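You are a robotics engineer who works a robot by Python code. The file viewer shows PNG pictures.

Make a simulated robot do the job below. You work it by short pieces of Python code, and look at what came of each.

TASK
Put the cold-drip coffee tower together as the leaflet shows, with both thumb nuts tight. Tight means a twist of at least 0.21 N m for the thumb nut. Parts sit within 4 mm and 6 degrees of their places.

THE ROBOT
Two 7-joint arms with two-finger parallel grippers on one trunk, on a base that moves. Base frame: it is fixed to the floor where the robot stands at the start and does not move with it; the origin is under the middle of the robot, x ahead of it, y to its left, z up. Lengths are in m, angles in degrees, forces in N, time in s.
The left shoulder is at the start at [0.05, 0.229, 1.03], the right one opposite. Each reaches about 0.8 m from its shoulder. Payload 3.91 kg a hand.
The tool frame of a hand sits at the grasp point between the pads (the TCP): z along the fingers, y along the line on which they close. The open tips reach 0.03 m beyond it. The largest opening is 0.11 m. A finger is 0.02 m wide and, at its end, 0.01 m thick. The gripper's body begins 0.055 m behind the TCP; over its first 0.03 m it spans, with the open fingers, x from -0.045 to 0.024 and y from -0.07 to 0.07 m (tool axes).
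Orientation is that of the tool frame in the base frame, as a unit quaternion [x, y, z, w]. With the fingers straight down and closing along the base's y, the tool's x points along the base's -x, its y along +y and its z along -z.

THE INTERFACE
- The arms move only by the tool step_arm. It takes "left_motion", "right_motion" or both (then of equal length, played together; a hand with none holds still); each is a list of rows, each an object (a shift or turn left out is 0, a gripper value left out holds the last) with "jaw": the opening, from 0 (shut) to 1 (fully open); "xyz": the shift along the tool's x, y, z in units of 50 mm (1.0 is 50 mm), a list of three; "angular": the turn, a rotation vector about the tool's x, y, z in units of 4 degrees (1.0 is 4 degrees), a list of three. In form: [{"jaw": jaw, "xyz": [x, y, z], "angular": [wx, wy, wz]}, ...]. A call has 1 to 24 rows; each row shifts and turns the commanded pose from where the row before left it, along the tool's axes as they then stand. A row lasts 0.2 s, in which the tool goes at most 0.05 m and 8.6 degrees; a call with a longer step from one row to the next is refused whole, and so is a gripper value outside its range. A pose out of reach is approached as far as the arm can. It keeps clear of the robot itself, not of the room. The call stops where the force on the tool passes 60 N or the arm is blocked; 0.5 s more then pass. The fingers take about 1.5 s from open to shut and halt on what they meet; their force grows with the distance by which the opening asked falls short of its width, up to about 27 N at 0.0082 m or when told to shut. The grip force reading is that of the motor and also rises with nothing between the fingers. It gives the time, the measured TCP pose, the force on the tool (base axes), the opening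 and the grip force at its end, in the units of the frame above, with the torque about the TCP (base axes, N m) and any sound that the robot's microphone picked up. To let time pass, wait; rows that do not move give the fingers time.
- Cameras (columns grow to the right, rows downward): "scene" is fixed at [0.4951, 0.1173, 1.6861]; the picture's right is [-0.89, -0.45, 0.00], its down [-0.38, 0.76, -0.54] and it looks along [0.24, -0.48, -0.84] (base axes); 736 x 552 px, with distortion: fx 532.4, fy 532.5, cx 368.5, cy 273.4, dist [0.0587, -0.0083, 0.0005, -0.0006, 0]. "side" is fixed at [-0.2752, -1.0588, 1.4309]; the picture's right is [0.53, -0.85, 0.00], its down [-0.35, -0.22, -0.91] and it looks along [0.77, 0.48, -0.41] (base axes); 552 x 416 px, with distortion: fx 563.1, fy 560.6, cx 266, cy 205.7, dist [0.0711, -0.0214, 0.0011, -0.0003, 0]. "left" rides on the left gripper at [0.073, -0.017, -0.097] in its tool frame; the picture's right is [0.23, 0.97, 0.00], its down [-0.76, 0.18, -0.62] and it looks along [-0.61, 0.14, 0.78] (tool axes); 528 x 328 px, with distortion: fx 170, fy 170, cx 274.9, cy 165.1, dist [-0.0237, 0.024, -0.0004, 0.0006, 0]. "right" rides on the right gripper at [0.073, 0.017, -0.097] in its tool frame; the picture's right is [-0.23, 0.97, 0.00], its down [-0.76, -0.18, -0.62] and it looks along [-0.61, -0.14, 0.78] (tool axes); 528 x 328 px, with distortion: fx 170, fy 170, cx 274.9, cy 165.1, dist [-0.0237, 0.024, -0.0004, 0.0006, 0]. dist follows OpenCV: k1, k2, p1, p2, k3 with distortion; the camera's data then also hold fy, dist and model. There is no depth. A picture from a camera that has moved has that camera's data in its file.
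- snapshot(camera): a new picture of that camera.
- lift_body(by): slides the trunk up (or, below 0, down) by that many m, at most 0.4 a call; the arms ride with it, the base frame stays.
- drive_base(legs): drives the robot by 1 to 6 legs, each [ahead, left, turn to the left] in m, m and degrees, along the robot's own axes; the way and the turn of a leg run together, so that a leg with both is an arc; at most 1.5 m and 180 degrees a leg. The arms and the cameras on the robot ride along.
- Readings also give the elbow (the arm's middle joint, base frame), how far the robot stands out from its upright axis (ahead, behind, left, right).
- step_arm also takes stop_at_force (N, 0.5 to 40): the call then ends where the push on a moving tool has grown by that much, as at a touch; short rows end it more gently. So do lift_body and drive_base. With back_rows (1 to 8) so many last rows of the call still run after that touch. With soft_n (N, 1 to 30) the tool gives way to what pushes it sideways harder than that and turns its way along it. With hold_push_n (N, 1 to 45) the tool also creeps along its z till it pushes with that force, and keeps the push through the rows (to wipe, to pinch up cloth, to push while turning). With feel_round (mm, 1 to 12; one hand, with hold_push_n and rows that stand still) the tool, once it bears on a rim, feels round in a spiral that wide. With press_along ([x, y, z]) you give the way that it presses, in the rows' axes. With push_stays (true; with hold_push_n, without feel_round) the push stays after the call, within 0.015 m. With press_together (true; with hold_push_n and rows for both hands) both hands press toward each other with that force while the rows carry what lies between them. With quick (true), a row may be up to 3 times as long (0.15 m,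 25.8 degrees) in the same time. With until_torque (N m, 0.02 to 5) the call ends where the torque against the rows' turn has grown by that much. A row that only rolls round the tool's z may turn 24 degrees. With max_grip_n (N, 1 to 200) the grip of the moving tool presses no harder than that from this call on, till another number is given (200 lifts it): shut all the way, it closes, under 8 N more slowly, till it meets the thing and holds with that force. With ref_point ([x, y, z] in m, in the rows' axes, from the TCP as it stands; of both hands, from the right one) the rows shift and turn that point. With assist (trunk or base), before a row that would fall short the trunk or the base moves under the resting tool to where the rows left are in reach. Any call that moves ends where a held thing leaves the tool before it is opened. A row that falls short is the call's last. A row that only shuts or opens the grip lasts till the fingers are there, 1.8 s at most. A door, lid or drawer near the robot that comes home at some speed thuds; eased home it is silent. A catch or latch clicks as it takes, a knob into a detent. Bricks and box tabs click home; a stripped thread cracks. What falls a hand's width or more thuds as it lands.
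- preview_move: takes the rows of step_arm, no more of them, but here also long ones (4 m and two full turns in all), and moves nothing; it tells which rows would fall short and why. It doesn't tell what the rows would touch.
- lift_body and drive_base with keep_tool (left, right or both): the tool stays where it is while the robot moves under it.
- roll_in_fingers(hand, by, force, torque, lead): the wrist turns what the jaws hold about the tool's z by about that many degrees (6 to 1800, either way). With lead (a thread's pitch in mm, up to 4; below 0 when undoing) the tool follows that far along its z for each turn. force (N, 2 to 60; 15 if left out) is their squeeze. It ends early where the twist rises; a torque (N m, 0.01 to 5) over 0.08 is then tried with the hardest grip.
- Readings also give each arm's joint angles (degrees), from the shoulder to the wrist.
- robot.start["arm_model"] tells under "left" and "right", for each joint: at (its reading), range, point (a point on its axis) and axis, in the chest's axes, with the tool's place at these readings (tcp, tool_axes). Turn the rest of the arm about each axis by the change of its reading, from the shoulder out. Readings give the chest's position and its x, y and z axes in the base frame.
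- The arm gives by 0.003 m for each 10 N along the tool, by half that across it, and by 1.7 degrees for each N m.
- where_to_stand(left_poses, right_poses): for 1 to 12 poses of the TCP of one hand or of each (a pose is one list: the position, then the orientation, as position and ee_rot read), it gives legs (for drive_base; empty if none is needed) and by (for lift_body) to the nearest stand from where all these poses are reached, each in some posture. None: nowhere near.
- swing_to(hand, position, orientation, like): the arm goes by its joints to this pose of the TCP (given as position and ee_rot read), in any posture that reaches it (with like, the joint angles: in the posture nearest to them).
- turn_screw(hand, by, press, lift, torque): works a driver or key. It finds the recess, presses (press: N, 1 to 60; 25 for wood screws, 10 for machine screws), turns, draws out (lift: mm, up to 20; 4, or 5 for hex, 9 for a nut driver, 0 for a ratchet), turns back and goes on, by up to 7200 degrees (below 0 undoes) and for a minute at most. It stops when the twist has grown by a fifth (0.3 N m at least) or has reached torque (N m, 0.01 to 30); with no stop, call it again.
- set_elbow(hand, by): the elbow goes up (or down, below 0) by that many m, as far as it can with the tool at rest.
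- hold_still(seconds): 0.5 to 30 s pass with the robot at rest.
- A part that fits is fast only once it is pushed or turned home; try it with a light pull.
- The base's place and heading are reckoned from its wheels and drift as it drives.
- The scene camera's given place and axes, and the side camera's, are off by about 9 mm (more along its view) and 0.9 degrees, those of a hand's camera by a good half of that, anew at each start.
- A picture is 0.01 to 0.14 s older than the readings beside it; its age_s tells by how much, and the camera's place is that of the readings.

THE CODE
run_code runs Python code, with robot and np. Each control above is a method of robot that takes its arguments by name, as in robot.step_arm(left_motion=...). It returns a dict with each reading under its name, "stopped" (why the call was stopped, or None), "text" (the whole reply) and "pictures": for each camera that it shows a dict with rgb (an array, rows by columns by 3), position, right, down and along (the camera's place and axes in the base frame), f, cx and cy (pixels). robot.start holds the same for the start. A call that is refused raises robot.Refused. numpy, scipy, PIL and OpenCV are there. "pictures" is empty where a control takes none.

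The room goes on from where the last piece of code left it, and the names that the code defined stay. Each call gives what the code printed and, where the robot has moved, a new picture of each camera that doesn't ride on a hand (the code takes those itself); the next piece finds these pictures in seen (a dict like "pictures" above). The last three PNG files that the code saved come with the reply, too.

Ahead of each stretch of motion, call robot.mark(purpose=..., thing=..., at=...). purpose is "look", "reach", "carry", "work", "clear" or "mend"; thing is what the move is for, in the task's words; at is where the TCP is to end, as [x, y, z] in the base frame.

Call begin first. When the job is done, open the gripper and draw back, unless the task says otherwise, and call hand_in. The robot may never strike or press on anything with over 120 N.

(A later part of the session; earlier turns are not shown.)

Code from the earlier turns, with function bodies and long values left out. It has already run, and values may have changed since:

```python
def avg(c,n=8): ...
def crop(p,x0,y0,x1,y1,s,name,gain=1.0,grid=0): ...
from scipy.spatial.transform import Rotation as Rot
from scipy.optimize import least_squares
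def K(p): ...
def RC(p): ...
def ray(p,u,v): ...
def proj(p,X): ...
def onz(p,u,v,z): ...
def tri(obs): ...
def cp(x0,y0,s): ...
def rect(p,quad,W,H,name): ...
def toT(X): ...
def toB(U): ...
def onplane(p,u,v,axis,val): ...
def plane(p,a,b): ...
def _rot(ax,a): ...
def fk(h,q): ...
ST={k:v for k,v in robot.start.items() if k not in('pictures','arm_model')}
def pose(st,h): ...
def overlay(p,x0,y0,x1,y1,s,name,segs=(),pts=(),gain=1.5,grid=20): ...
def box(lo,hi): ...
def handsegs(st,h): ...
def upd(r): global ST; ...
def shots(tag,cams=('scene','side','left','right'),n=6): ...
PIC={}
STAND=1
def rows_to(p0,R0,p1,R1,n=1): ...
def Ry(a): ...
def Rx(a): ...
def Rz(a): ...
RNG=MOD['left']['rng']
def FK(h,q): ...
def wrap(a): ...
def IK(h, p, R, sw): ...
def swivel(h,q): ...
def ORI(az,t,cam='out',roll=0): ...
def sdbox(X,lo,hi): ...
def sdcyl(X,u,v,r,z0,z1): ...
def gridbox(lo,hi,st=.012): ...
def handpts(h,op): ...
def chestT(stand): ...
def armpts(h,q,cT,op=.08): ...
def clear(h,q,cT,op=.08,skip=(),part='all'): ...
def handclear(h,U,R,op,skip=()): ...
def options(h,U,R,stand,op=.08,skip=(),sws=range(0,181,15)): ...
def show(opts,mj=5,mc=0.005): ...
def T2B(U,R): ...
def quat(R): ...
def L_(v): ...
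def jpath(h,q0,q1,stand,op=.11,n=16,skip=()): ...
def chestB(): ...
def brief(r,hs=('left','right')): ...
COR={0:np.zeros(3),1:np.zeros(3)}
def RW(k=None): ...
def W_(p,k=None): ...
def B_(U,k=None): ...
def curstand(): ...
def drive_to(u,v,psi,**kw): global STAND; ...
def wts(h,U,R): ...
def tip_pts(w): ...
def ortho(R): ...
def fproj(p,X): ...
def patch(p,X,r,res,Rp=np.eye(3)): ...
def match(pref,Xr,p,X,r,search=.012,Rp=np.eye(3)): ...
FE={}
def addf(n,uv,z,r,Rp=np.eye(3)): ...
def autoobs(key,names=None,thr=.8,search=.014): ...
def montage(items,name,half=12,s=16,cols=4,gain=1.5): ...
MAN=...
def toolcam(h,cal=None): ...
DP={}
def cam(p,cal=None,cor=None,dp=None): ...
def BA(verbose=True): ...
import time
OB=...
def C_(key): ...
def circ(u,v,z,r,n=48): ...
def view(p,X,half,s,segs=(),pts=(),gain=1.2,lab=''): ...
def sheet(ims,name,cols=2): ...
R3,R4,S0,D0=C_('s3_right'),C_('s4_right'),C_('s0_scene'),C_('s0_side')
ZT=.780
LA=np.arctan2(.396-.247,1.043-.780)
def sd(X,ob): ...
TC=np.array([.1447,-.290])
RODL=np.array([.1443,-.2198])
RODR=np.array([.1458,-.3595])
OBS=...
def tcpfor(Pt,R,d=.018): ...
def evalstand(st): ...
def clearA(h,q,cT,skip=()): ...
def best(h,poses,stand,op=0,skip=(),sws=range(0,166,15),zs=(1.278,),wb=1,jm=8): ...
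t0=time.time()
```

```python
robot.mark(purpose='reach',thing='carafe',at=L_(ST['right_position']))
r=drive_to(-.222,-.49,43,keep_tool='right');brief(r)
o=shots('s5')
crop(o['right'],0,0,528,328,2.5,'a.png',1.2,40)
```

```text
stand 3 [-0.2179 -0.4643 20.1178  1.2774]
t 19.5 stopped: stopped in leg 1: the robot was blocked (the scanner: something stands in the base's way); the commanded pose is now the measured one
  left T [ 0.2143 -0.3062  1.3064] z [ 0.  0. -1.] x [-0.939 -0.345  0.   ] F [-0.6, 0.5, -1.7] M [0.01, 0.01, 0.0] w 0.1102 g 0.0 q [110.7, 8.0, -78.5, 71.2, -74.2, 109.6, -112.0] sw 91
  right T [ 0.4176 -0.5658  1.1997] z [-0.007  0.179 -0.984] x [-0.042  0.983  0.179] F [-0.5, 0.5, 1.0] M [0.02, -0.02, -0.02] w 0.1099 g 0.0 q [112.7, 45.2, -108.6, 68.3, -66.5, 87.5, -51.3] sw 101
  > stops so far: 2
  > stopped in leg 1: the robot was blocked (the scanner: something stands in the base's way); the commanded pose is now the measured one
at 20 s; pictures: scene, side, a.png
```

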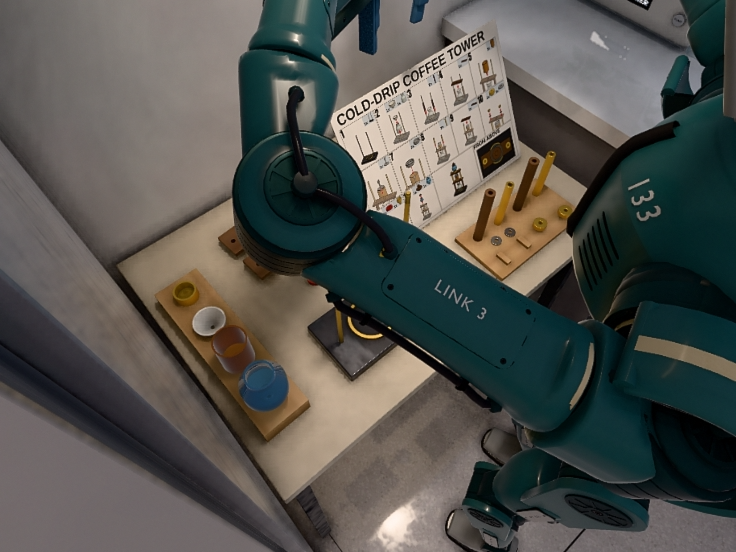

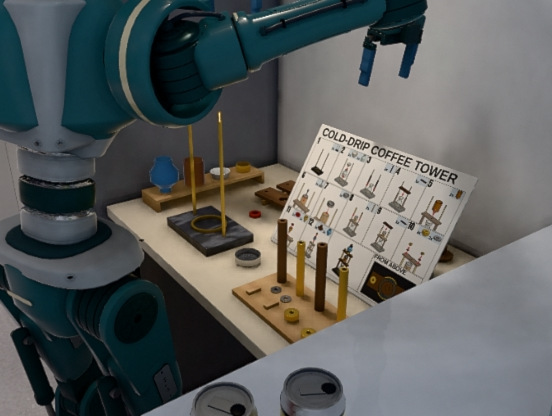

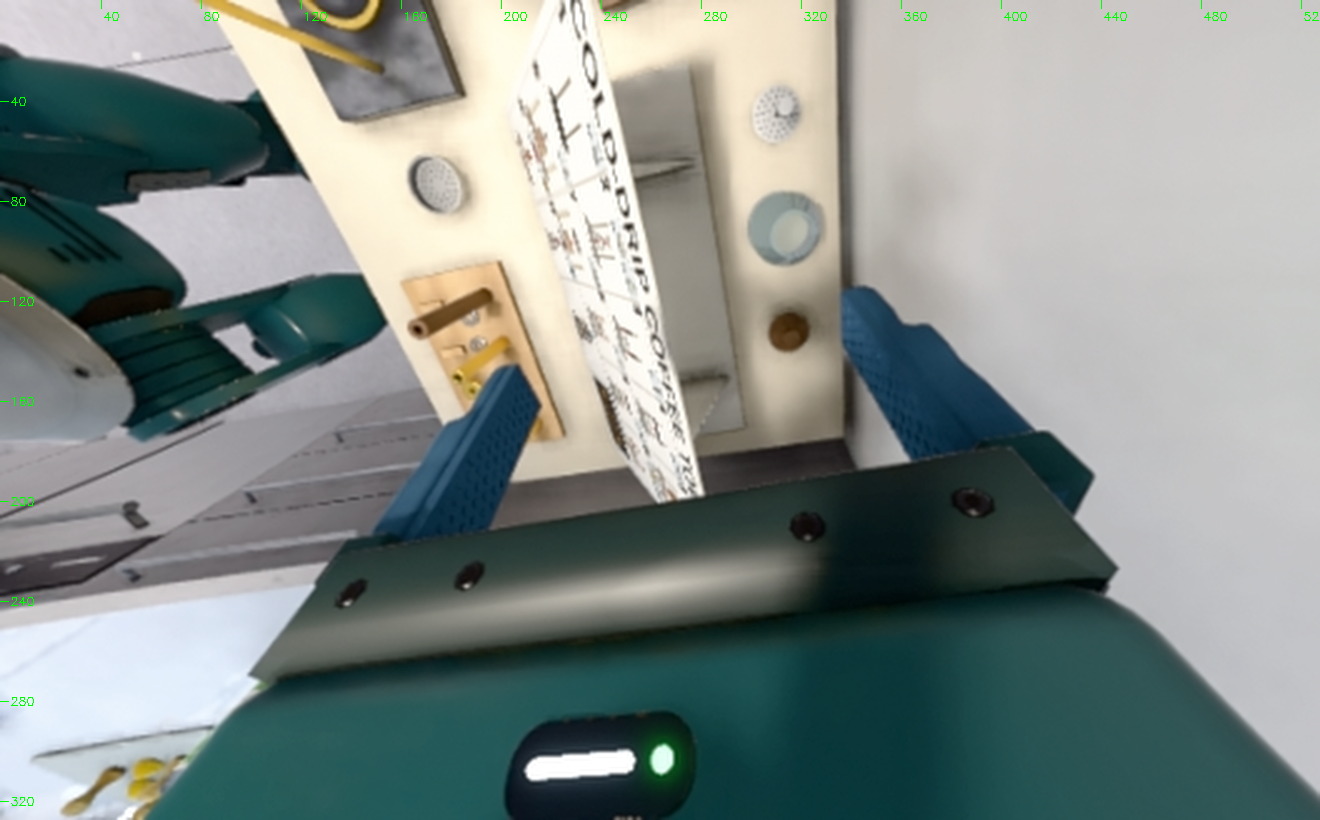

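```python
S5=cam(PIC['s4_scene']);s_=PIC['s4_scene']['st'];c=W_(s_['chest position'],2)*[1,1,0];Rh=Rz(np.radians(17.4))
b=cp(420,400,5)
for nm,uv,z in[('Ltoe',(115,630),0),('Ltoe in',(165,538),0),('Ltoe out',(160,700),0),('Rtoe',(313,220),0),('Rtoe out',(360,150),0),('Lknee',(205,490),.45),('Lknee2',(265,315),.45),('thigh',(343,410),.62),('plate tip',(472,487),.7),('hip',(845,553),.85)]: print(nm,(onz(S5,*b(*uv),z)-c)@Rh)
def wts2(h,poses):
    r=robot.where_to_stand(**{h+'_poses':[L_(B_(U))+quat(RW().T@R) for U,R in poses]})
    legs=r.get('legs')
    if legs is None or isinstance(legs,str): return r['text']
    s=np.array(curstand())
    for l in legs:
        s[:2]+=(Rz(np.radians(s[2]+l[2]/2))@[l[0],l[1],0])[:2];s[2]+=l[2]
    return s.round(3),legs,r.get('by')
for u in(.44,.48,.51,.54,.57):
    print(u,wts2('right',[((u,-.6,1.15),ORI(90,0)),((0,-.62,1.99),ORI(0,180))]))
for u in(.44,.48,.51,.54,.57):
    print(u,wts2('left',[((u,-.28,1.15),ORI(90,0)),((0,-.28,1.99),ORI(0,180))]))
```

```text
Ltoe [0.0954 0.1513 0.    ]
Ltoe in [0.0935 0.0938 0.    ]
Ltoe out [0.058  0.1685 0.    ]
Rtoe [ 0.0997 -0.114   0.    ]
Rtoe out [ 0.0937 -0.1684  0.    ]
Lknee [0.1044 0.1597 0.45  ]
Lknee2 [0.1145 0.0819 0.45  ]
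thigh [0.081  0.1456 0.62  ]
plate tip [0.0398 0.1661 0.7   ]
hip [-0.0365  0.1662  0.85  ]
0.44 (array([-0.218, -0.464, 20.118,  1.277]), [], 0.0)
0.48 (array([-0.218, -0.464, 20.118,  1.277]), [], 0.0)
0.51 (array([-0.288, -0.49 , 80.118,  1.277]), [[-0.075, 0.0, 0.0], [0.0, 0.0, 60.0]], 0.0)
0.54 legs: None
by: None
0.57 legs: None
by: None
0.44 (array([ -0.27 ,  -0.323, -69.882,   1.277]), [[0.0, 0.15, 0.0], [0.0, 0.0, -90.0]], 0.0)
0.48 (array([ -0.27 ,  -0.323, -69.882,   1.277]), [[0.0, 0.15, 0.0], [0.0, 0.0, -90.0]], 0.0)
0.51 (array([ -0.27 ,  -0.323, -69.882,   1.277]), [[0.0, 0.15, 0.0], [0.0, 0.0, -90.0]], 0.0)
0.54 legs: None
by: None
0.57 legs: None
by: None
at 20 s; pictures: scene, side
```

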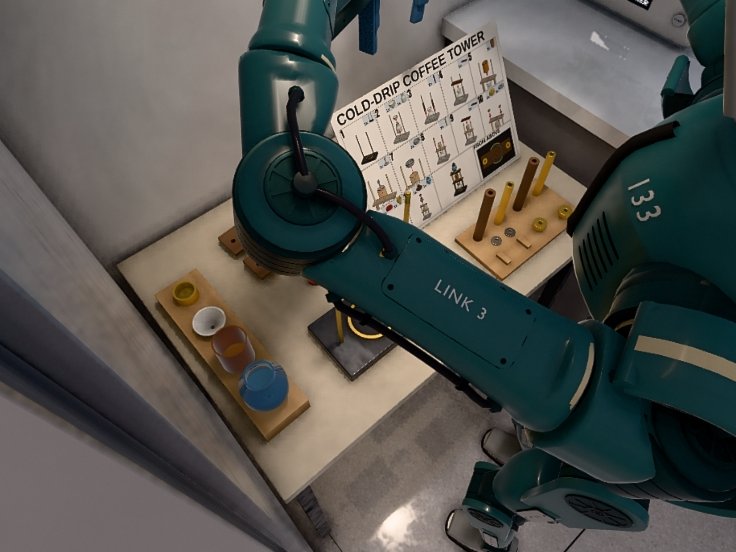

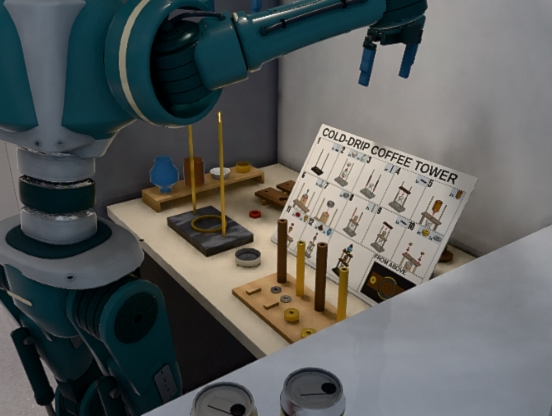

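```python
OBS.pop('carafeT');OBS.pop('funnelT')
for st in[(-.275,-.52,58),(-.275,-.52,66),(-.27,-.50,72)]:
    print(st)
    for t,az in((15,70),(15,50),(25,80),(25,70),(25,60),(20,60)):
        R=ORI(az,t);U=tcpfor((.513,-.567,.868),R);print(' ',t,az,handclear('right',U,R,.06,['carafe'])[:2],best('right',[(U,R),(U+[-.02,0,.12],R),(U+[-.05,0,.28],R)],st,.06,['carafe'],sws=range(75,150,10)))
```

```text
(-0.275, -0.52, 58)
  15 70 [(0.007, 'wall'), (0.046, 'leaflet')] (-1,)
  15 50 [(-0.009, 'wall'), (0.03, 'leaflet')] (-1,)
  25 80 [(0.01, 'wall'), (0.046, 'leaflet')] (-1,)
  25 70 [(0.015, 'wall'), (0.032, 'leaflet')] (-1,)
  25 60 [(0.01, 'wall'), (0.018, 'leaflet')] (-1,)
  20 60 [(0.004, 'wall'), (0.028, 'leaflet')] (-1,)
(-0.275, -0.52, 66)
  15 70 [(0.007, 'wall'), (0.046, 'leaflet')] (-1,)
  15 50 [(-0.009, 'wall'), (0.03, 'leaflet')] (-1,)
  25 80 [(0.01, 'wall'), (0.046, 'leaflet')] (-1,)
  25 70 [(0.015, 'wall'), (0.032, 'leaflet')] (-1,)
  25 60 [(0.01, 'wall'), (0.018, 'leaflet')] (-1,)
  20 60 [(0.004, 'wall'), (0.028, 'leaflet')] (-1,)
(-0.27, -0.5, 72)
  15 70 [(0.007, 'wall'), (0.046, 'leaflet')] (-1,)
  15 50 [(-0.009, 'wall'), (0.03, 'leaflet')] (-1,)
  25 80 [(0.01, 'wall'), (0.046, 'leaflet')] (-1,)
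  25 70 [(0.015, 'wall'), (0.032, 'leaflet')] (-1,)
  25 60 [(0.01, 'wall'), (0.018, 'leaflet')] (-1,)
  20 60 [(0.004, 'wall'), (0.028, 'leaflet')] (-1,)
at 20 s; pictures: none, as the robot has not moved
```

```python
def lst(h,U,R,st,skip=(),sws=range(60,181,15),wb=1):
    cT=chestT(st)
    for sw in sws:
        for q in IK(h,cT[1].T@(np.array(U)-cT[0]),cT[1].T@R,sw):
            if q[5]*wb>0: print('    ',sw,q.round().astype(int),clearA(h,q,cT,skip))
R=ORI(72,25);U=tcpfor((.513,-.567,.868),R)
for st in[(-.275,-.52,58,1.278),(-.217,-.50,47,1.08)]:
    for dU in([0,0,0],[-.02,0,.12],[-.05,0,.28]):
        print(st,dU);lst('right',U+dU,R,st,['carafe'])
```

```text
(-0.275, -0.52, 58, 1.278) [0, 0, 0]
     60 [  11   59    9   41 -102   67  -66] (-0.008, 'leaflet')
     75 [ 10  64  -5  41 -88  62 -66] (-0.002, 'leaflet')
     90 [ 13  69 -22  41 -74  57 -67] (0.005, 'leaflet')
     105 [ 22  73 -44  41 -58  52 -69] (0.013, 'leaflet')
     120 [ 38  76 -74  41 -41  48 -74] (0.019, 'leaflet')
     135 [  58   75 -108   41  -23   45  -80] (0.025, 'leaflet')
     150 [  74   73 -137   41   -4   44  -87] (0.028, 'leaflet')
(-0.275, -0.52, 58, 1.278) [-0.02, 0, 0.12]
     60 [ -10   64   31   66 -102   80  -49] (0.066, 'wall')
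     75 [-21  71  28  66 -90  72 -48] (0.066, 'wall')
     90 [-36  79  30  66 -77  63 -49] (0.066, 'wall')
     105 [ 105   95 -124   66  -63   56  -53] (0.067, 'wall')
     120 [ 15  96 -47  66 -47  49 -59] (0.068, 'wall')
     135 [-15 103 -29  66 -28  44 -68] (0.068, 'wall')
     150 [-29 110 -29  66  -7  41 -80] (0.068, 'wall')
     165 [-39 117 -32  66  15  42 -92] (0.068, 'wall')
     180 [ 132   56  143   66   35   45 -103] (0.064, 'wall')
     180 [ -48  124  -37   66   35   45 -103] (0.064, 'wall')
(-0.275, -0.52, 58, 1.278) [-0.05, 0, 0.28]
     60 [-31  75  60  79 -94  94 -36] (0.092, 'wall')
     60 [ 149  105 -120   79  -94   94  -36] (0.092, 'wall')
     75 [109 102 -93  79 -82  85 -37] (0.092, 'wall')
     90 [ 68 104 -64  79 -70  75 -39] (0.093, 'wall')
     105 [ 40 109 -49  79 -57  67 -43] (0.094, 'wall')
     120 [ 22 116 -44  79 -43  59 -50] (0.096, 'wall')
     135 [  9 123 -44  79 -26  54 -60] (0.098, 'wall')
     150 [ -3 129 -47  79  -7  51 -72] (0.098, 'wall')
     165 [167  45 129  79  12  52 -84] (0.098, 'wall')
     165 [-13 135 -51  79  12  52 -84] (0.098, 'wall')
     180 [157  39 124  79  30  55 -95] (0.097, 'wall')
     180 [-23 141 -56  79  30  55 -95] (0.097, 'wall')
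(-0.217, -0.5, 47, 1.08) [0, 0, 0]
     60 [  14   69    8   77 -100   87  -39] (-0.039, 'leaflet')
     75 [ 12  78  -2  77 -88  77 -38] (-0.039, 'leaflet')
     90 [ 39  87 -41  77 -76  68 -40] (-0.024, 'leaflet')
     105 [-23  98   9  77 -63  59 -43] (-0.007, 'leaflet')
     120 [-21 107  -4  77 -47  52 -50] (0.009, 'leaflet')
     135 [-25 116 -13  77 -29  46 -60] (0.019, 'leaflet')
     150 [-30 125 -20  77  -8  43 -73] (0.026, 'leaflet')
     165 [-36 133 -27  77  14  43 -87] (0.029, 'leaflet')
     180 [138  39 145  77  34  47 -99] (0.03, 'leaflet')
     180 [-42 141 -35  77  34  47 -99] (0.03, 'leaflet')
(-0.217, -0.5, 47, 1.08) [-0.02, 0, 0.12]
     60 [ 30  79   0  80 -92  97 -31] (0.028, 'leaflet')
     75 [ 69  88 -50  80 -80  87 -32] (0.052, 'leaflet')
     90 [  4  99   3  80 -68  78 -35] (0.062, 'wall')
     105 [  3 108  -7  80 -56  69 -39] (0.063, 'wall')
     120 [ -2 118 -15  80 -41  62 -47] (0.065, 'wall')
     135 [ -7 127 -22  80 -25  56 -56] (0.068, 'wall')
     150 [-13 135 -28  80  -7  54 -68] (0.068, 'wall')
     165 [160  37 144  80  11  54 -80] (0.068, 'wall')
     165 [-20 143 -36  80  11  54 -80] (0.068, 'wall')
     180 [153  29 137  80  29  57 -91] (0.068, 'wall')
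(-0.217, -0.5, 47, 1.08) [-0.05, 0, 0.28]
     60 [135  77 -94  71 -80 109 -26] (0.09, 'wall')
     60 [-45 103  86  71 -80 109 -26] (0.09, 'wall')
     75 [ 166   73 -137   71  -69  101  -29] (0.091, 'wall')
     75 [-14 107  43  71 -69 101 -29] (0.091, 'wall')
     90 [ -1 114  19  71 -57  93 -33] (0.091, 'wall')
     105 [  3 122   3  71 -45  86 -38] (0.093, 'wall')
     120 [  2 131  -8  71 -32  80 -45] (0.095, 'wall')
     135 [ -1 139 -19  71 -18  77 -53] (0.097, 'wall')
     150 [ -5 147 -28  71  -4  75 -62] (0.098, 'wall')
     165 [170  26 142  71  11  75 -71] (0.098, 'wall')
     180 [163  20 132  71  25  78 -80] (0.098, 'wall')
at 20 s; pictures: none, as the robot has not moved
```

```python
from scipy.spatial.transform import Slerp
def dik(h,q,p,R,it=12):
    q=np.array(q,float)
    for _ in range(it):
        f=FK(h,q);P_=np.array([f['S'],f['S'],f['S'],f['E'],f['W'],f['W'],f['W']])
        J=np.vstack([np.cross(f['ax'],f['p']-P_).T,.3*f['ax'].T]);e=np.r_[p-f['p'],.3*Rot.from_matrix(R@f['R'].T).as_rotvec()]
        if np.abs(e).max()<2e-5: break
        Jw=J.copy()
        for _2 in range(3):
            dq=np.degrees(Jw.T@np.linalg.solve(Jw@Jw.T+1e-5*np.eye(6),e));bad=((q+dq<RNG[:,0]+1)&(dq<0))|((q+dq>RNG[:,1]-1)&(dq>0))
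            if not bad.any(): break
            Jw[:,bad]=0
        q=np.clip(q+dq*min(1,8/max(np.abs(dq).max(),1e-9)),RNG[:,0],RNG[:,1])
    return q,float(np.linalg.norm(e))
def Wpose(h): p,R=pose(ST,h);return W_(p),RW()@R
def interp(a,b,n):
    sl=Slerp([0,1],Rot.from_matrix([a[1],b[1]]));return [(a[0]+(b[0]-a[0])*t,sl(t).as_matrix()) for t in np.arange(1,n+1)/n]
def sim(h,path,stands=None,q=None,op=.06,skip=(),every=3,quiet=False):
    q=np.array(ST[h+'_joint angles'],float) if q is None else q;worst=(9,'');wh=(9,'');me=0
    for i,(U,R) in enumerate(path):
        cT=chestT(curstand() if stands is None else stands[i] if isinstance(stands,list) else stands);q,e=dik(h,q,cT[1].T@(U-cT[0]),cT[1].T@R);ca=clearA(h,q,cT,skip);ch=handclear(h,U,R,op,skip)[0]
        worst=min(worst,ca);wh=min(wh,ch);me=max(me,e)
        if not quiet and(i%every==every-1 or i==len(path)-1): print('  ',i,U.round(3),q.round().astype(int),'sw',round(swivel(h,q)),'err',round(e,4),ca,ch)
    print('  worst arm',worst,'hand',wh,'err',round(me,4),'end',q.round().astype(int),'sw',round(swivel(h,q)));return q
s0=np.array(curstand());s1=np.array([-.275,-.49,30,1.278]);s2=np.array([-.275,-.52,58,1.278]);a=Wpose('right')
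sts=[s0+(s1-s0)*t for t in np.linspace(.2,1,5)]+[s1+(s2-s1)*t for t in np.linspace(.1,1,10)]
q=sim('right',[a]*15,sts)
R=ORI(72,25);U=tcpfor((.513,-.567,.868),R);m=(np.array([.475,-.57,1.13]),ORI(85,18))
q2=sim('right',interp(a,m,5)+interp(m,(U+[-.005,0,.08],R),8)+interp((U+[-.005,0,.08],R),(U,R),4),s2,q,skip=['carafe'],every=2)
for s in sts[::2]: print(s.round(2),clear('left',ST['left_joint angles'],chestT(s),.11))
```

```text
2 [ 0.418 -0.566  1.2  ] [ 113   49 -110   63  -67   89  -54] sw 100 err 0.0 (0.109, 'wall') (0.102, 'wall')
   5 [ 0.418 -0.566  1.2  ] [ 115   55 -111   63  -69   90  -54] sw 97 err 0.0 (0.109, 'wall') (0.102, 'wall')
   8 [ 0.418 -0.566  1.2  ] [ 121   70 -113   71  -74   93  -50] sw 91 err 0.0 (0.108, 'wall') (0.102, 'wall')
   11 [ 0.418 -0.566  1.2  ] [ 128   83 -112   78  -81   99  -47] sw 80 err 0.0 (0.107, 'wall') (0.102, 'wall')
   14 [ 0.418 -0.566  1.2  ] [ 133   97 -107   82  -90  108  -47] sw 67 err 0.0 (0.107, 'wall') (0.102, 'wall')
  worst arm (0.107, 'wall') hand (0.102, 'wall') err 0.0 end [ 133   97 -107   82  -90  108  -47] sw 67
   1 [ 0.441 -0.567  1.172] [ 132   97 -111   78  -89  101  -49] sw 70 err 0.0 (0.088, 'wall') (0.081, 'wall')
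   3 [ 0.464 -0.569  1.144] [ 130   96 -115   72  -86   93  -51] sw 75 err 0.0 (0.069, 'wall') (0.057, 'wall')
   5 [ 0.479 -0.571  1.109] [ 128   96 -120   68  -81   84  -52] sw 81 err 0.0 (0.058, 'wall') (0.042, 'wall')
   7 [ 0.486 -0.572  1.068] [ 125   96 -126   67  -77   75  -53] sw 89 err 0.0 (0.056, 'wall') (0.035, 'wall')
   9 [ 0.494 -0.573  1.026] [ 122   94 -134   64  -69   64  -55] sw 99 err 0.0 (0.055, 'wall') (0.028, 'wall')
   11 [ 0.502 -0.574  0.985] [ 117   90 -144   60  -53   53  -60] sw 114 err 0.0 (0.055, 'wall') (0.022, 'wall')
   13 [ 0.507 -0.574  0.944] [ 100   83 -144   54  -31   45  -71] sw 131 err 0.0 (0.052, 'wall') (0.017, 'wall')
   15 [ 0.509 -0.574  0.904] [  83   76 -141   46  -11   43  -83] sw 145 err 0.0 (0.043, 'leaflet') (0.015, 'wall')
   16 [ 0.511 -0.574  0.884] [  74   73 -138   41   -3   44  -87] sw 151 err 0.0 (0.028, 'leaflet') (0.014, 'wall')
  worst arm (0.028, 'leaflet') hand (0.014, 'wall') err 0.0 end [  74   73 -138   41   -3   44  -87] sw 151
[-0.23 -0.47 22.09  1.28] (0.063, 'fridge')
[-0.25 -0.48 26.05  1.28] (0.061, 'fridge')
[-0.28 -0.49 30.    1.28] (0.071, 'fridge')
[-0.28 -0.5  35.6   1.28] (0.079, 'fridge')
[-0.28 -0.5  41.2   1.28] (0.096, 'fridge')
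[-0.28 -0.51 46.8   1.28] (0.104, 'fridge')
[-0.28 -0.51 52.4   1.28] (0.108, 'fridge')
[-0.28 -0.52 58.    1.28] (0.091, 'fridge')
at 20 s; pictures: none, as the robot has not moved
```

```python
def drive_via(stands,**kw):
    global STAND
    s=np.array(curstand()[:3]);legs=[]
    for t in stands:
        t=np.array(t,float);dpsi=t[2]-s[2];l=Rz(-np.radians(s[2]+dpsi/2))@[t[0]-s[0],t[1]-s[1],0]
        if abs(dpsi)>.5: l*=np.radians(dpsi/2)/np.sin(np.radians(dpsi/2))
        legs.append([round(float(l[0]),4),round(float(l[1]),4),round(float(dpsi),2)]);s=t
    r=upd(robot.drive_base(legs=legs,**kw))
    COR[STAND+1]=COR[STAND].copy();STAND+=1;print('stand',STAND,np.round(curstand(),4));return r
robot.mark(purpose='reach',thing='carafe',at=L_(ST['right_position']))
r=drive_via([(-.275,-.49,28),(-.275,-.52,57)],keep_tool='right');brief(r)
o=shots('s6')
```

```text
stand 4 [-0.2761 -0.5206 56.0145  1.2765]
t 25.9 stopped: None
  left T [-0.0164 -0.1372  1.3058] z [ 0.  0. -1.] x [-0.559 -0.829  0.   ] F [0.2, -0.3, 0.2] M [0.0, -0.01, -0.01] w 0.1102 g 0.0 q [110.8, 8.0, -78.4, 71.1, -74.2, 109.7, -112.0] sw 90
  right T [ 0.4177 -0.5783  1.1989] z [-0.004  0.178 -0.984] x [-0.03   0.984  0.178] F [-0.2, -0.5, 0.6] M [-0.02, -0.02, 0.0] w 0.1099 g 0.0 q [127.9, 94.7, -103.5, 81.6, -88.7, 106.7, -47.1] sw 69
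  > stops so far: 2
at 26 s; pictures: scene, side
```

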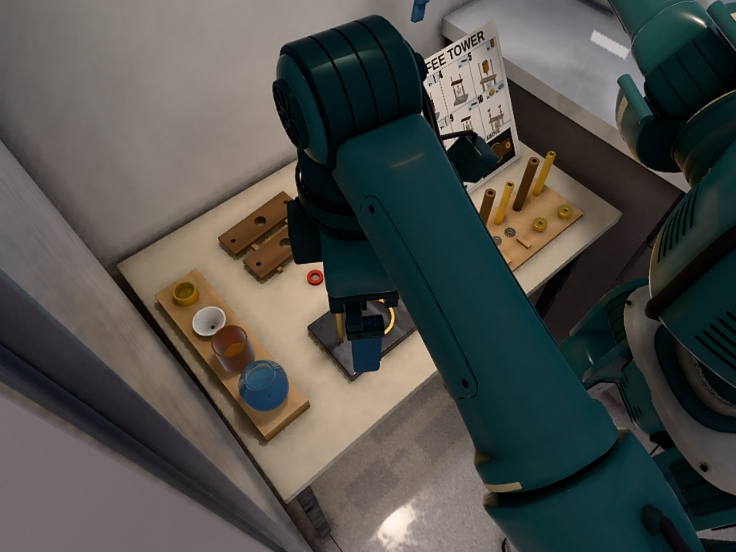

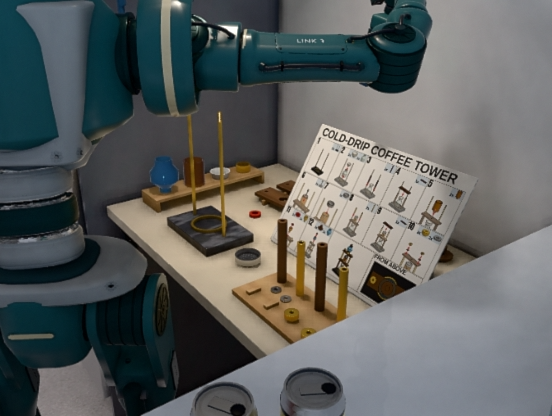

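```python
def relocal(keys,search=.014,thr=.82,names=None):
    global OB
    k=PIC[keys[0]]['stand']
    for it,sr in enumerate((search,.005)):
        OB=[o_ for o_ in OB if o_[0] not in keys]
        for key in keys: OB+=autoobs(key,names=names,thr=thr,search=sr)
        ks=sorted({o_[0] for o_ in OB if PIC[o_[0]]['stand']==k and PIC[o_[0]]['cam'] in('left','right')}|{o_[0] for o_ in MAN if PIC[o_[0]]['stand']==k and PIC[o_[0]]['cam'] in('left','right')})
        if not ks: print('no features');return
        by={kk:[(FE[n]['X'],m) for a,n,m,s in OB+MAN if a==kk] for kk in ks};by={kk:(np.array([a[0] for a in v]),np.array([a[1] for a in v])) for kk,v in by.items()}
        c0=COR[k-1].copy()
        def res(x):
            cor={k:x[:3]};dp={kk:x[3+6*i:9+6*i] for i,kk in enumerate(ks)};r=[(x[:3]-c0)/[.006,.006,.01]]
            for kk in ks:
                e=((fproj(cam(PIC[kk],None,cor,dp),by[kk][0])-by[kk][1])/.3).ravel();r+=[e/(1+(e/1.5)**2)**.25,dp[kk]/[.0006,.0006,.0006,.0015,.0015,.0015]]
            return np.concatenate(r)
        s=least_squares(res,np.r_[COR[k],np.zeros(6*len(ks))],x_scale=.001);COR[k]=s.x[:3].copy()
        for i,kk in enumerate(ks): DP[kk]=s.x[3+6*i:9+6*i].copy()
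    cov=np.sqrt(np.diag(np.linalg.inv(s.jac.T@s.jac)))
    print('stand',k,'cor mm/deg',(COR[k]*[1e3,1e3,57.3]).round(2),'+-',(cov[:3]*[1e3,1e3,57.3]).round(2),{kk:(len(by[kk][0]),round(float(np.median(np.abs(fproj(cam(PIC[kk]),by[kk][0])-by[kk][1]))),2)) for kk in ks})
relocal(['s6_left','s6_right'])
print([(a,n) for a,n,m,s in OB if a.startswith('s6')])
CMD={}
def sync(hs=('left','right')):
    for h in hs: CMD[h]=pose(ST,h)
sync()
def cmdW(h): return W_(CMD[h][0]),RW()@CMD[h][1]
def smooth(start,wps,v=.04,w=7.,rad=.04,n=None,ease=True):
    # rounded polyline of poses, resampled into rows with gentle start and end
    P_=[start]+[(np.array(a[0],float),a[1]) for a in wps];dense=[start]
    for a,b in zip(P_[:-1],P_[1:]):
        L=max(np.linalg.norm(b[0]-a[0]),np.degrees(Rot.from_matrix(a[1].T@b[1]).magnitude())*v/w);dense+=interp(a,b,max(1,int(L/.002)))
    X=np.array([d[0] for d in dense]);Q=Rot.from_matrix([d[1] for d in dense]).as_quat()
    for i in range(1,len(Q)):
        if Q[i]@Q[i-1]<0: Q[i]*=-1
    if len(wps)>1 and rad>0:
        m=int(rad/.002);X2=X.copy();Q2=Q.copy()
        for i in range(len(X)):
            k=min(m,i,len(X)-1-i);wt=np.bartlett(2*k+3)[1:-1];wt/=wt.sum();X2[i]=wt@X[i-k:i+k+1];Q2[i]=wt@Q[i-k:i+k+1]
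        X,Q=X2,Q2
    RR=Rot.from_quat(Q);ds=np.maximum(np.linalg.norm(np.diff(X,axis=0),axis=1),np.degrees((RR[:-1].inv()*RR[1:]).magnitude())*v/w)+1e-9;s=np.r_[0,np.cumsum(ds)]
    if n is None: n=max(1,int(np.ceil(s[-1]/v+(1.6 if ease else 0))))
    wt=np.ones(n)
    if ease and n>=3:
        wt[0]=.55;wt[-1]=.35
        if n>=5: wt[-2]=.75
    t=np.clip(np.cumsum(wt)/wt.sum()*s[-1],0,s[-1]);sl=Slerp(s,RR)
    return [(np.array([np.interp(x,s,X[:,j]) for j in range(3)]),sl(x).as_matrix()) for x in t]
def mkrows(h,path,jaw=None):
    p,R=CMD[h];rows=[];states=[]
    for i,(U,Rw) in enumerate(path):
        p1=B_(U);R1=RW().T@Rw;row={'xyz':L_(R.T@(p1-p)/.05),'angular':L_(np.degrees(Rot.from_matrix(R.T@R1).as_rotvec())/4)}
        j=jaw[i] if isinstance(jaw,list) else jaw
        if j is not None: row['jaw']=float(np.clip(j/.11,0,1))
        rows.append(row);p,R=p1,R1;states.append((p,R))
    return rows,states
def run(paths,jaws=None,quiet=False,**kw):
    jaws=jaws or {};n=max(len(p) for p in paths.values());RS={}
    for h,p in paths.items():
        p=list(p)+[p[-1]]*(n-len(p));j=jaws.get(h)
        if isinstance(j,list): j=j+[None]*(n-len(j))
        RS[h]=mkrows(h,p,j)
    k=int(np.ceil(n/24));cuts=np.round(np.linspace(0,n,k+1)).astype(int)
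    for a,b in zip(cuts[:-1],cuts[1:]):
        r=upd(robot.step_arm(**{h+'_motion':RS[h][0][a:b] for h in RS},**kw))
        for h in RS: CMD[h]=RS[h][1][b-1]
        if r['stopped']: break
    for h in RS:
        p,R=pose(ST,h);e=p-CMD[h][0];ea=Rot.from_matrix(R@CMD[h][1].T).as_rotvec()
        if not quiet: print(h,'track err mm',(RW()@e*1e3).round(1),'deg',np.degrees(RW()@ea).round(2))
        if r['stopped'] or np.linalg.norm(e)>.004 or any(k_ in kw for k_ in('hold_push_n','soft_n')): CMD[h]=(p,R)
        elif np.linalg.norm(ST[h+'_force'])<4: CMD[h]=(CMD[h][0]+.35*e,Rot.from_rotvec(.35*ea).as_matrix()@CMD[h][1])
    if not quiet: brief(r,tuple(RS))
    return r
def prev(paths):
    r=robot.preview_move(**{h+'_motion':mkrows(h,p if len(p)<=24 else [p[i] for i in np.round(np.linspace(0,len(p)-1,24)).astype(int)])[0] for h,p in paths.items()});print(r['text']);return r['text'].startswith('every row')
def mark(purpose,thing,U): robot.mark(purpose=purpose,thing=thing,at=L_(B_(U)))
R=ORI(72,25);U=tcpfor((.513,-.567,.868),R)
path=smooth(cmdW('right'),[((.475,-.575,1.13),ORI(85,18)),(U+[-.005,0,.085],R)])
sim('right',path,skip=['carafe'],every=2);prev({'right':path})
R6=C_('s6_right');X=np.array([.514,-.568,.875]);sg=[circ(*X,.021),circ(X[0],X[1],ZT,.035),circ(X[0],X[1],ZT+.05,.035)]
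sheet([view(C_(k),X,28,11,sg) for k in('s3_right','s6_right')],'a.png')
```

```text
stand 4 cor mm/deg [-2.3   5.38  0.91] +- [1.33 0.91 0.22] {'s6_left': (3, 0.18), 's6_right': (2, 0.03)}
[('s6_left', 'red'), ('s6_left', 'h1R'), ('s6_left', 'h2R'), ('s6_right', 'br1'), ('s6_right', 'ye1')]
   1 [ 0.457 -0.572  1.153] [ 125   95 -109   74  -85   94  -50] sw 76 err 0.0 (0.074, 'wall') (0.064, 'wall')
   3 [ 0.484 -0.575  1.084] [ 119   95 -118   68  -77   77  -53] sw 88 err 0.0 (0.057, 'wall') (0.038, 'wall')
   5 [ 0.498 -0.574  1.01 ] [ 112   91 -131   62  -62   59  -56] sw 106 err 0.0 (0.054, 'wall') (0.025, 'wall')
   7 [ 0.506 -0.574  0.969] [ 104   86 -138   58  -45   49  -63] sw 120 err 0.0 (0.053, 'wall') (0.019, 'wall')
  worst arm (0.053, 'wall') hand (0.019, 'wall') err 0.0 end [ 104   86 -138   58  -45   49  -63] sw 120
every row is in reach
at 26 s; pictures: scene, side, a.png
```

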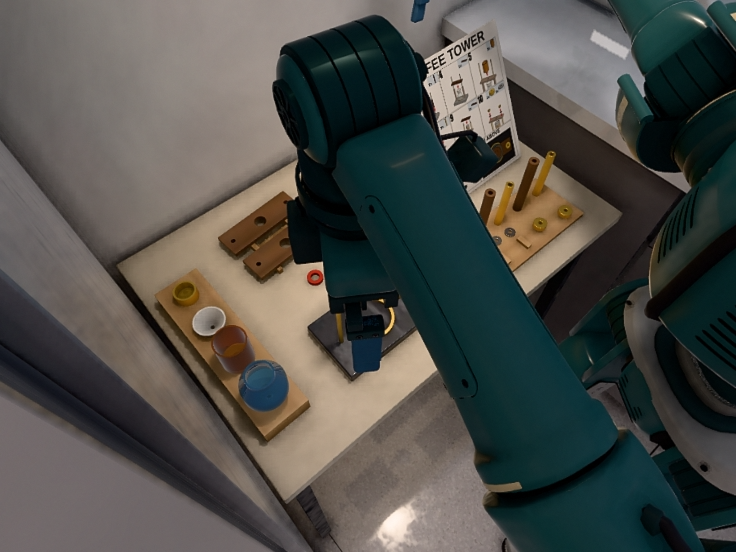

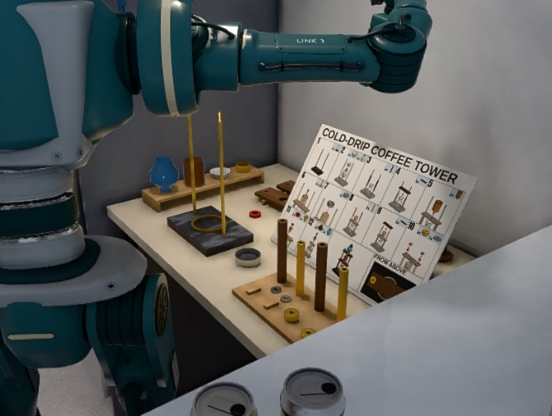

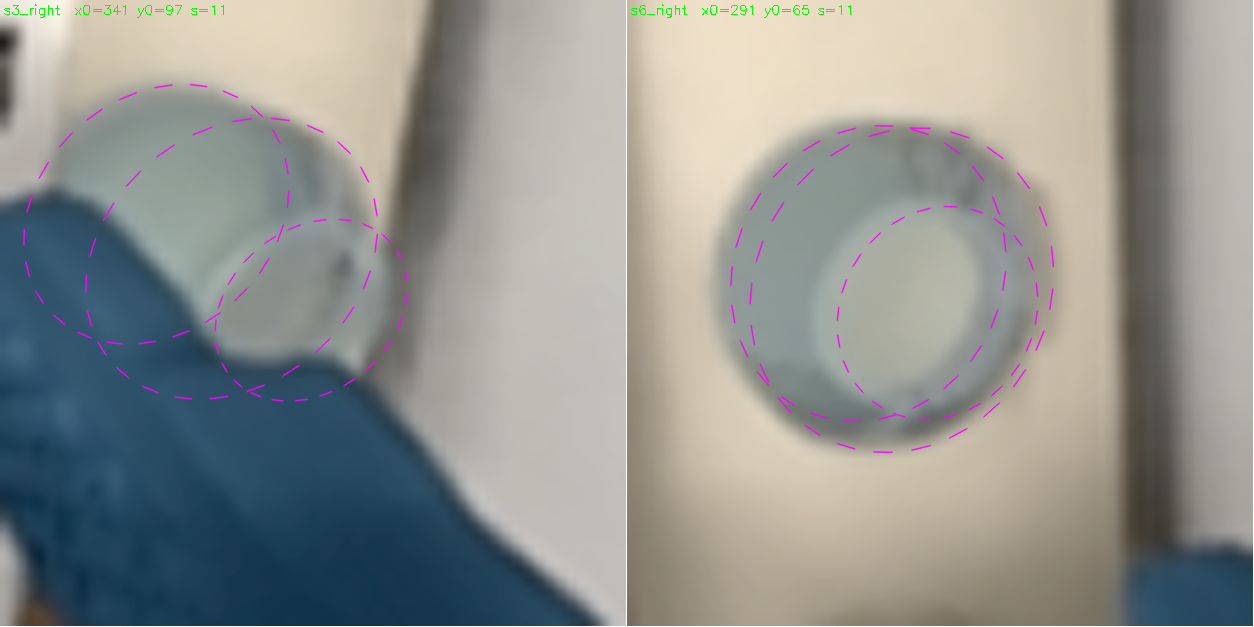

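```python
mark('reach','carafe',path[-1][0])
r=run({'right':path},{'right':.064})
o=shots('s7',('right',))
R7=C_('s7_right');X=np.array([.510,-.566,.877]);sg=[circ(*X,.021),circ(X[0],X[1],ZT,.035),circ(X[0],X[1],ZT+.05,.035)]
crop(R7,0,0,528,328,2.5,'a.png',1.0,40)
sheet([view(R7,X,50,10,sg,gain=.9)],'b.png',1)
print(clearA('right',ST['right_joint angles'],chestT(curstand()),['carafe']))
```

```text
right track err mm [-1.2 -0.1 -0.3] deg [0.25 0.04 0.07]
t 27.8 stopped: None
  right T [ 0.5044 -0.5744  0.969 ] z [ 0.129  0.406 -0.905] x [0.279 0.86  0.426] F [0.6, 0.0, 0.2] M [0.02, -0.02, -0.04] w 0.0636 g 0.0 q [98.6, 87.1, -130.0, 58.4, -47.1, 49.2, -62.1] sw 118
  > right joints allow a turn about the tool's z of: [230.0, -110.0]
  > stops so far: 2
(0.055, 'wall')
at 28 s; pictures: scene, side, a.png, b.png
```

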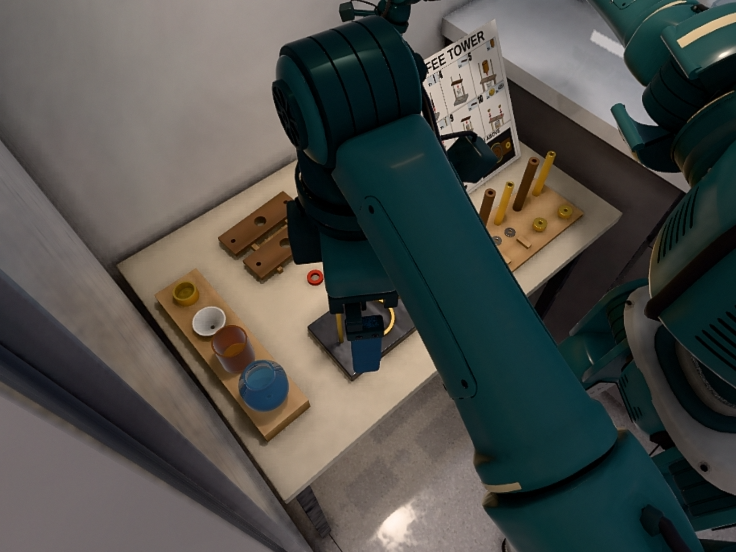

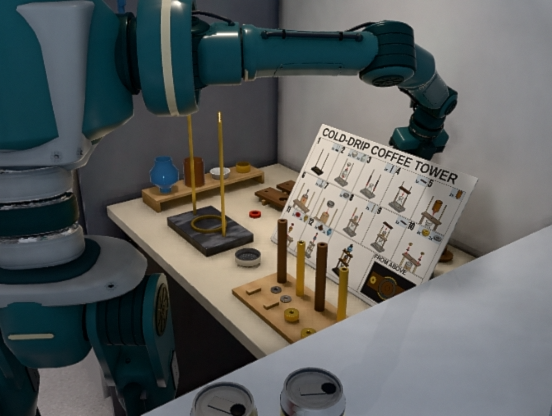

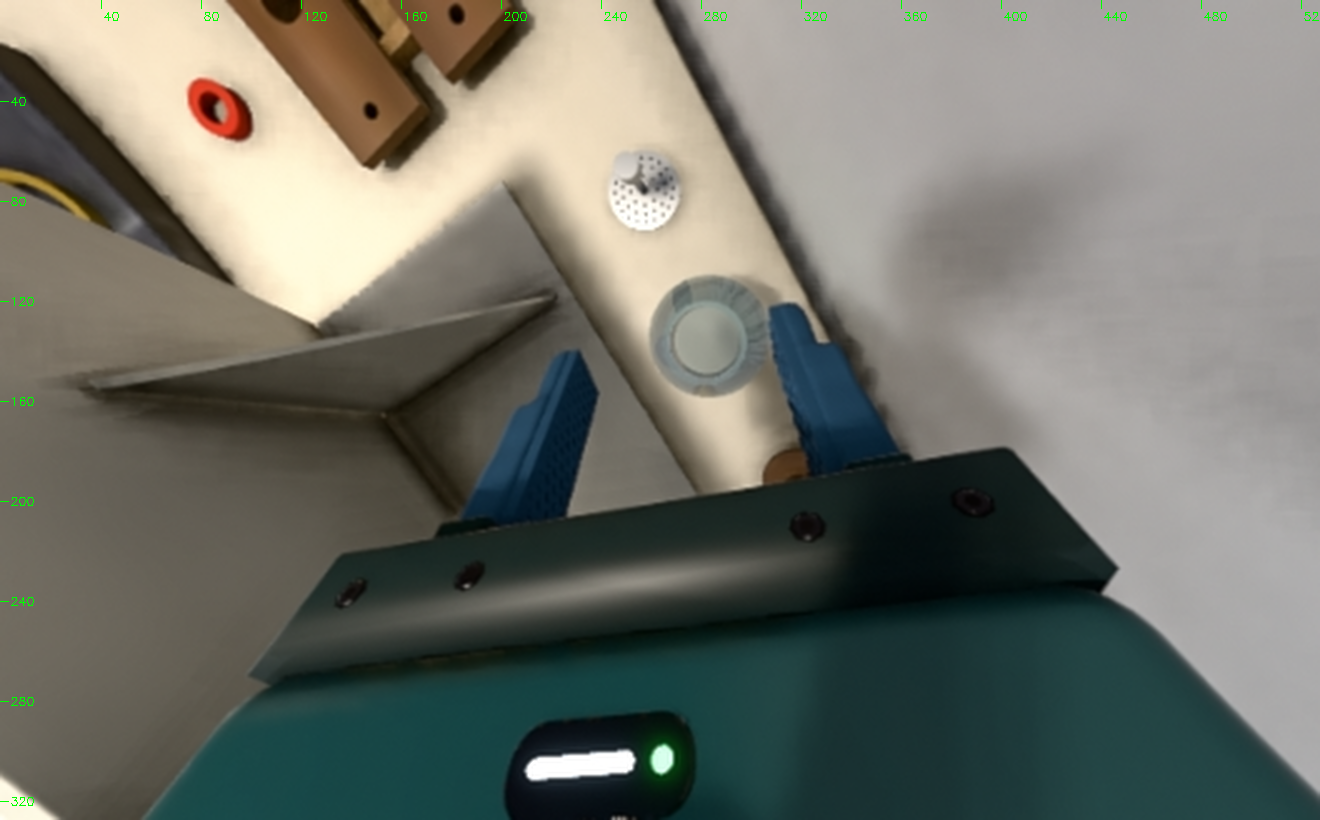

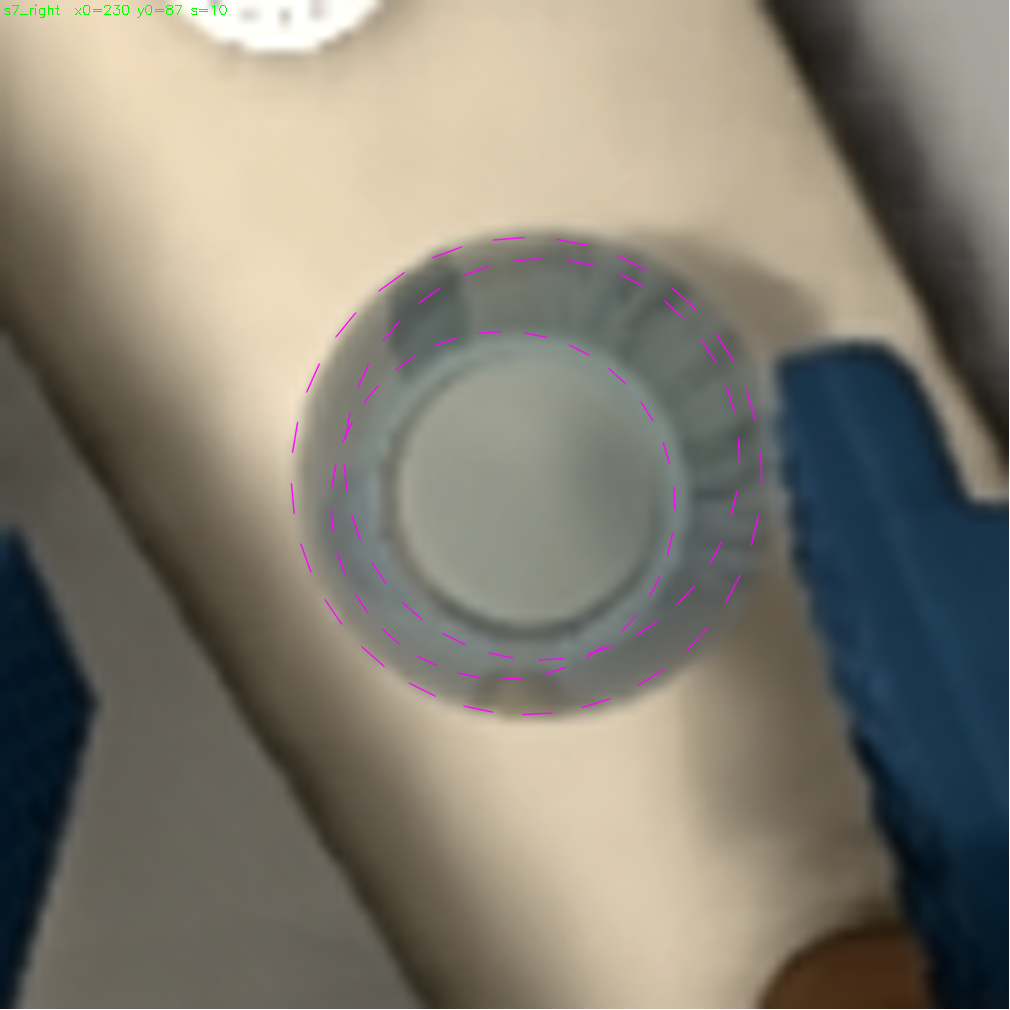

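```python
relocal(['s7_right'],thr=.75);print([(a,n,round(s,2)) for a,n,m,s in OB if a.startswith('s7')])
R7,R6=C_('s7_right'),C_('s6_right');a7=cp(230,87,10)
X,e=tri([(R3,*cp(341,97,11)(298,298)),(R7,*a7(527,497))]);print(X,e)
print(tri([(R3,*cp(341,97,11)(298,298)),(R4,*cp(288,64,11)(950-627,312)),(R7,*a7(527,497))]))
for z in(.82,.83,.84): print(onz(R7,*a7(532,473),z),np.linalg.norm(onz(R7,*a7(532,228),z)-onz(R7,*a7(532,720),z))/2)
sg=[circ(*X,.0205),circ(X[0],X[1],X[2]-.016,.0205),circ(X[0],X[1],ZT,.035),circ(X[0],X[1],ZT+.055,.035)]
sheet([view(R3,X,28,11,sg,gain=.8),view(R4,X,28,11,sg,gain=.8),view(R6,X,28,11,sg,gain=.8),view(R7,X,31,10,sg,gain=.8)],'a.png')
```

```text
stand 4 cor mm/deg [-2.3   5.38  0.91] +- [1.33 0.91 0.22] {'s6_left': (3, 0.18), 's6_right': (2, 0.03)}
[]
[ 0.513  -0.5663  0.8701] [0.3, 0.3]
(array([ 0.5118, -0.5657,  0.8701]), [1.2, 2.4, 1.4])
[ 0.5111 -0.5656  0.82  ] 0.03748161103422838
[ 0.5119 -0.5654  0.83  ] 0.03607141409191413
[ 0.5126 -0.5651  0.84  ] 0.034661217149599834
at 28 s; pictures: a.png
```

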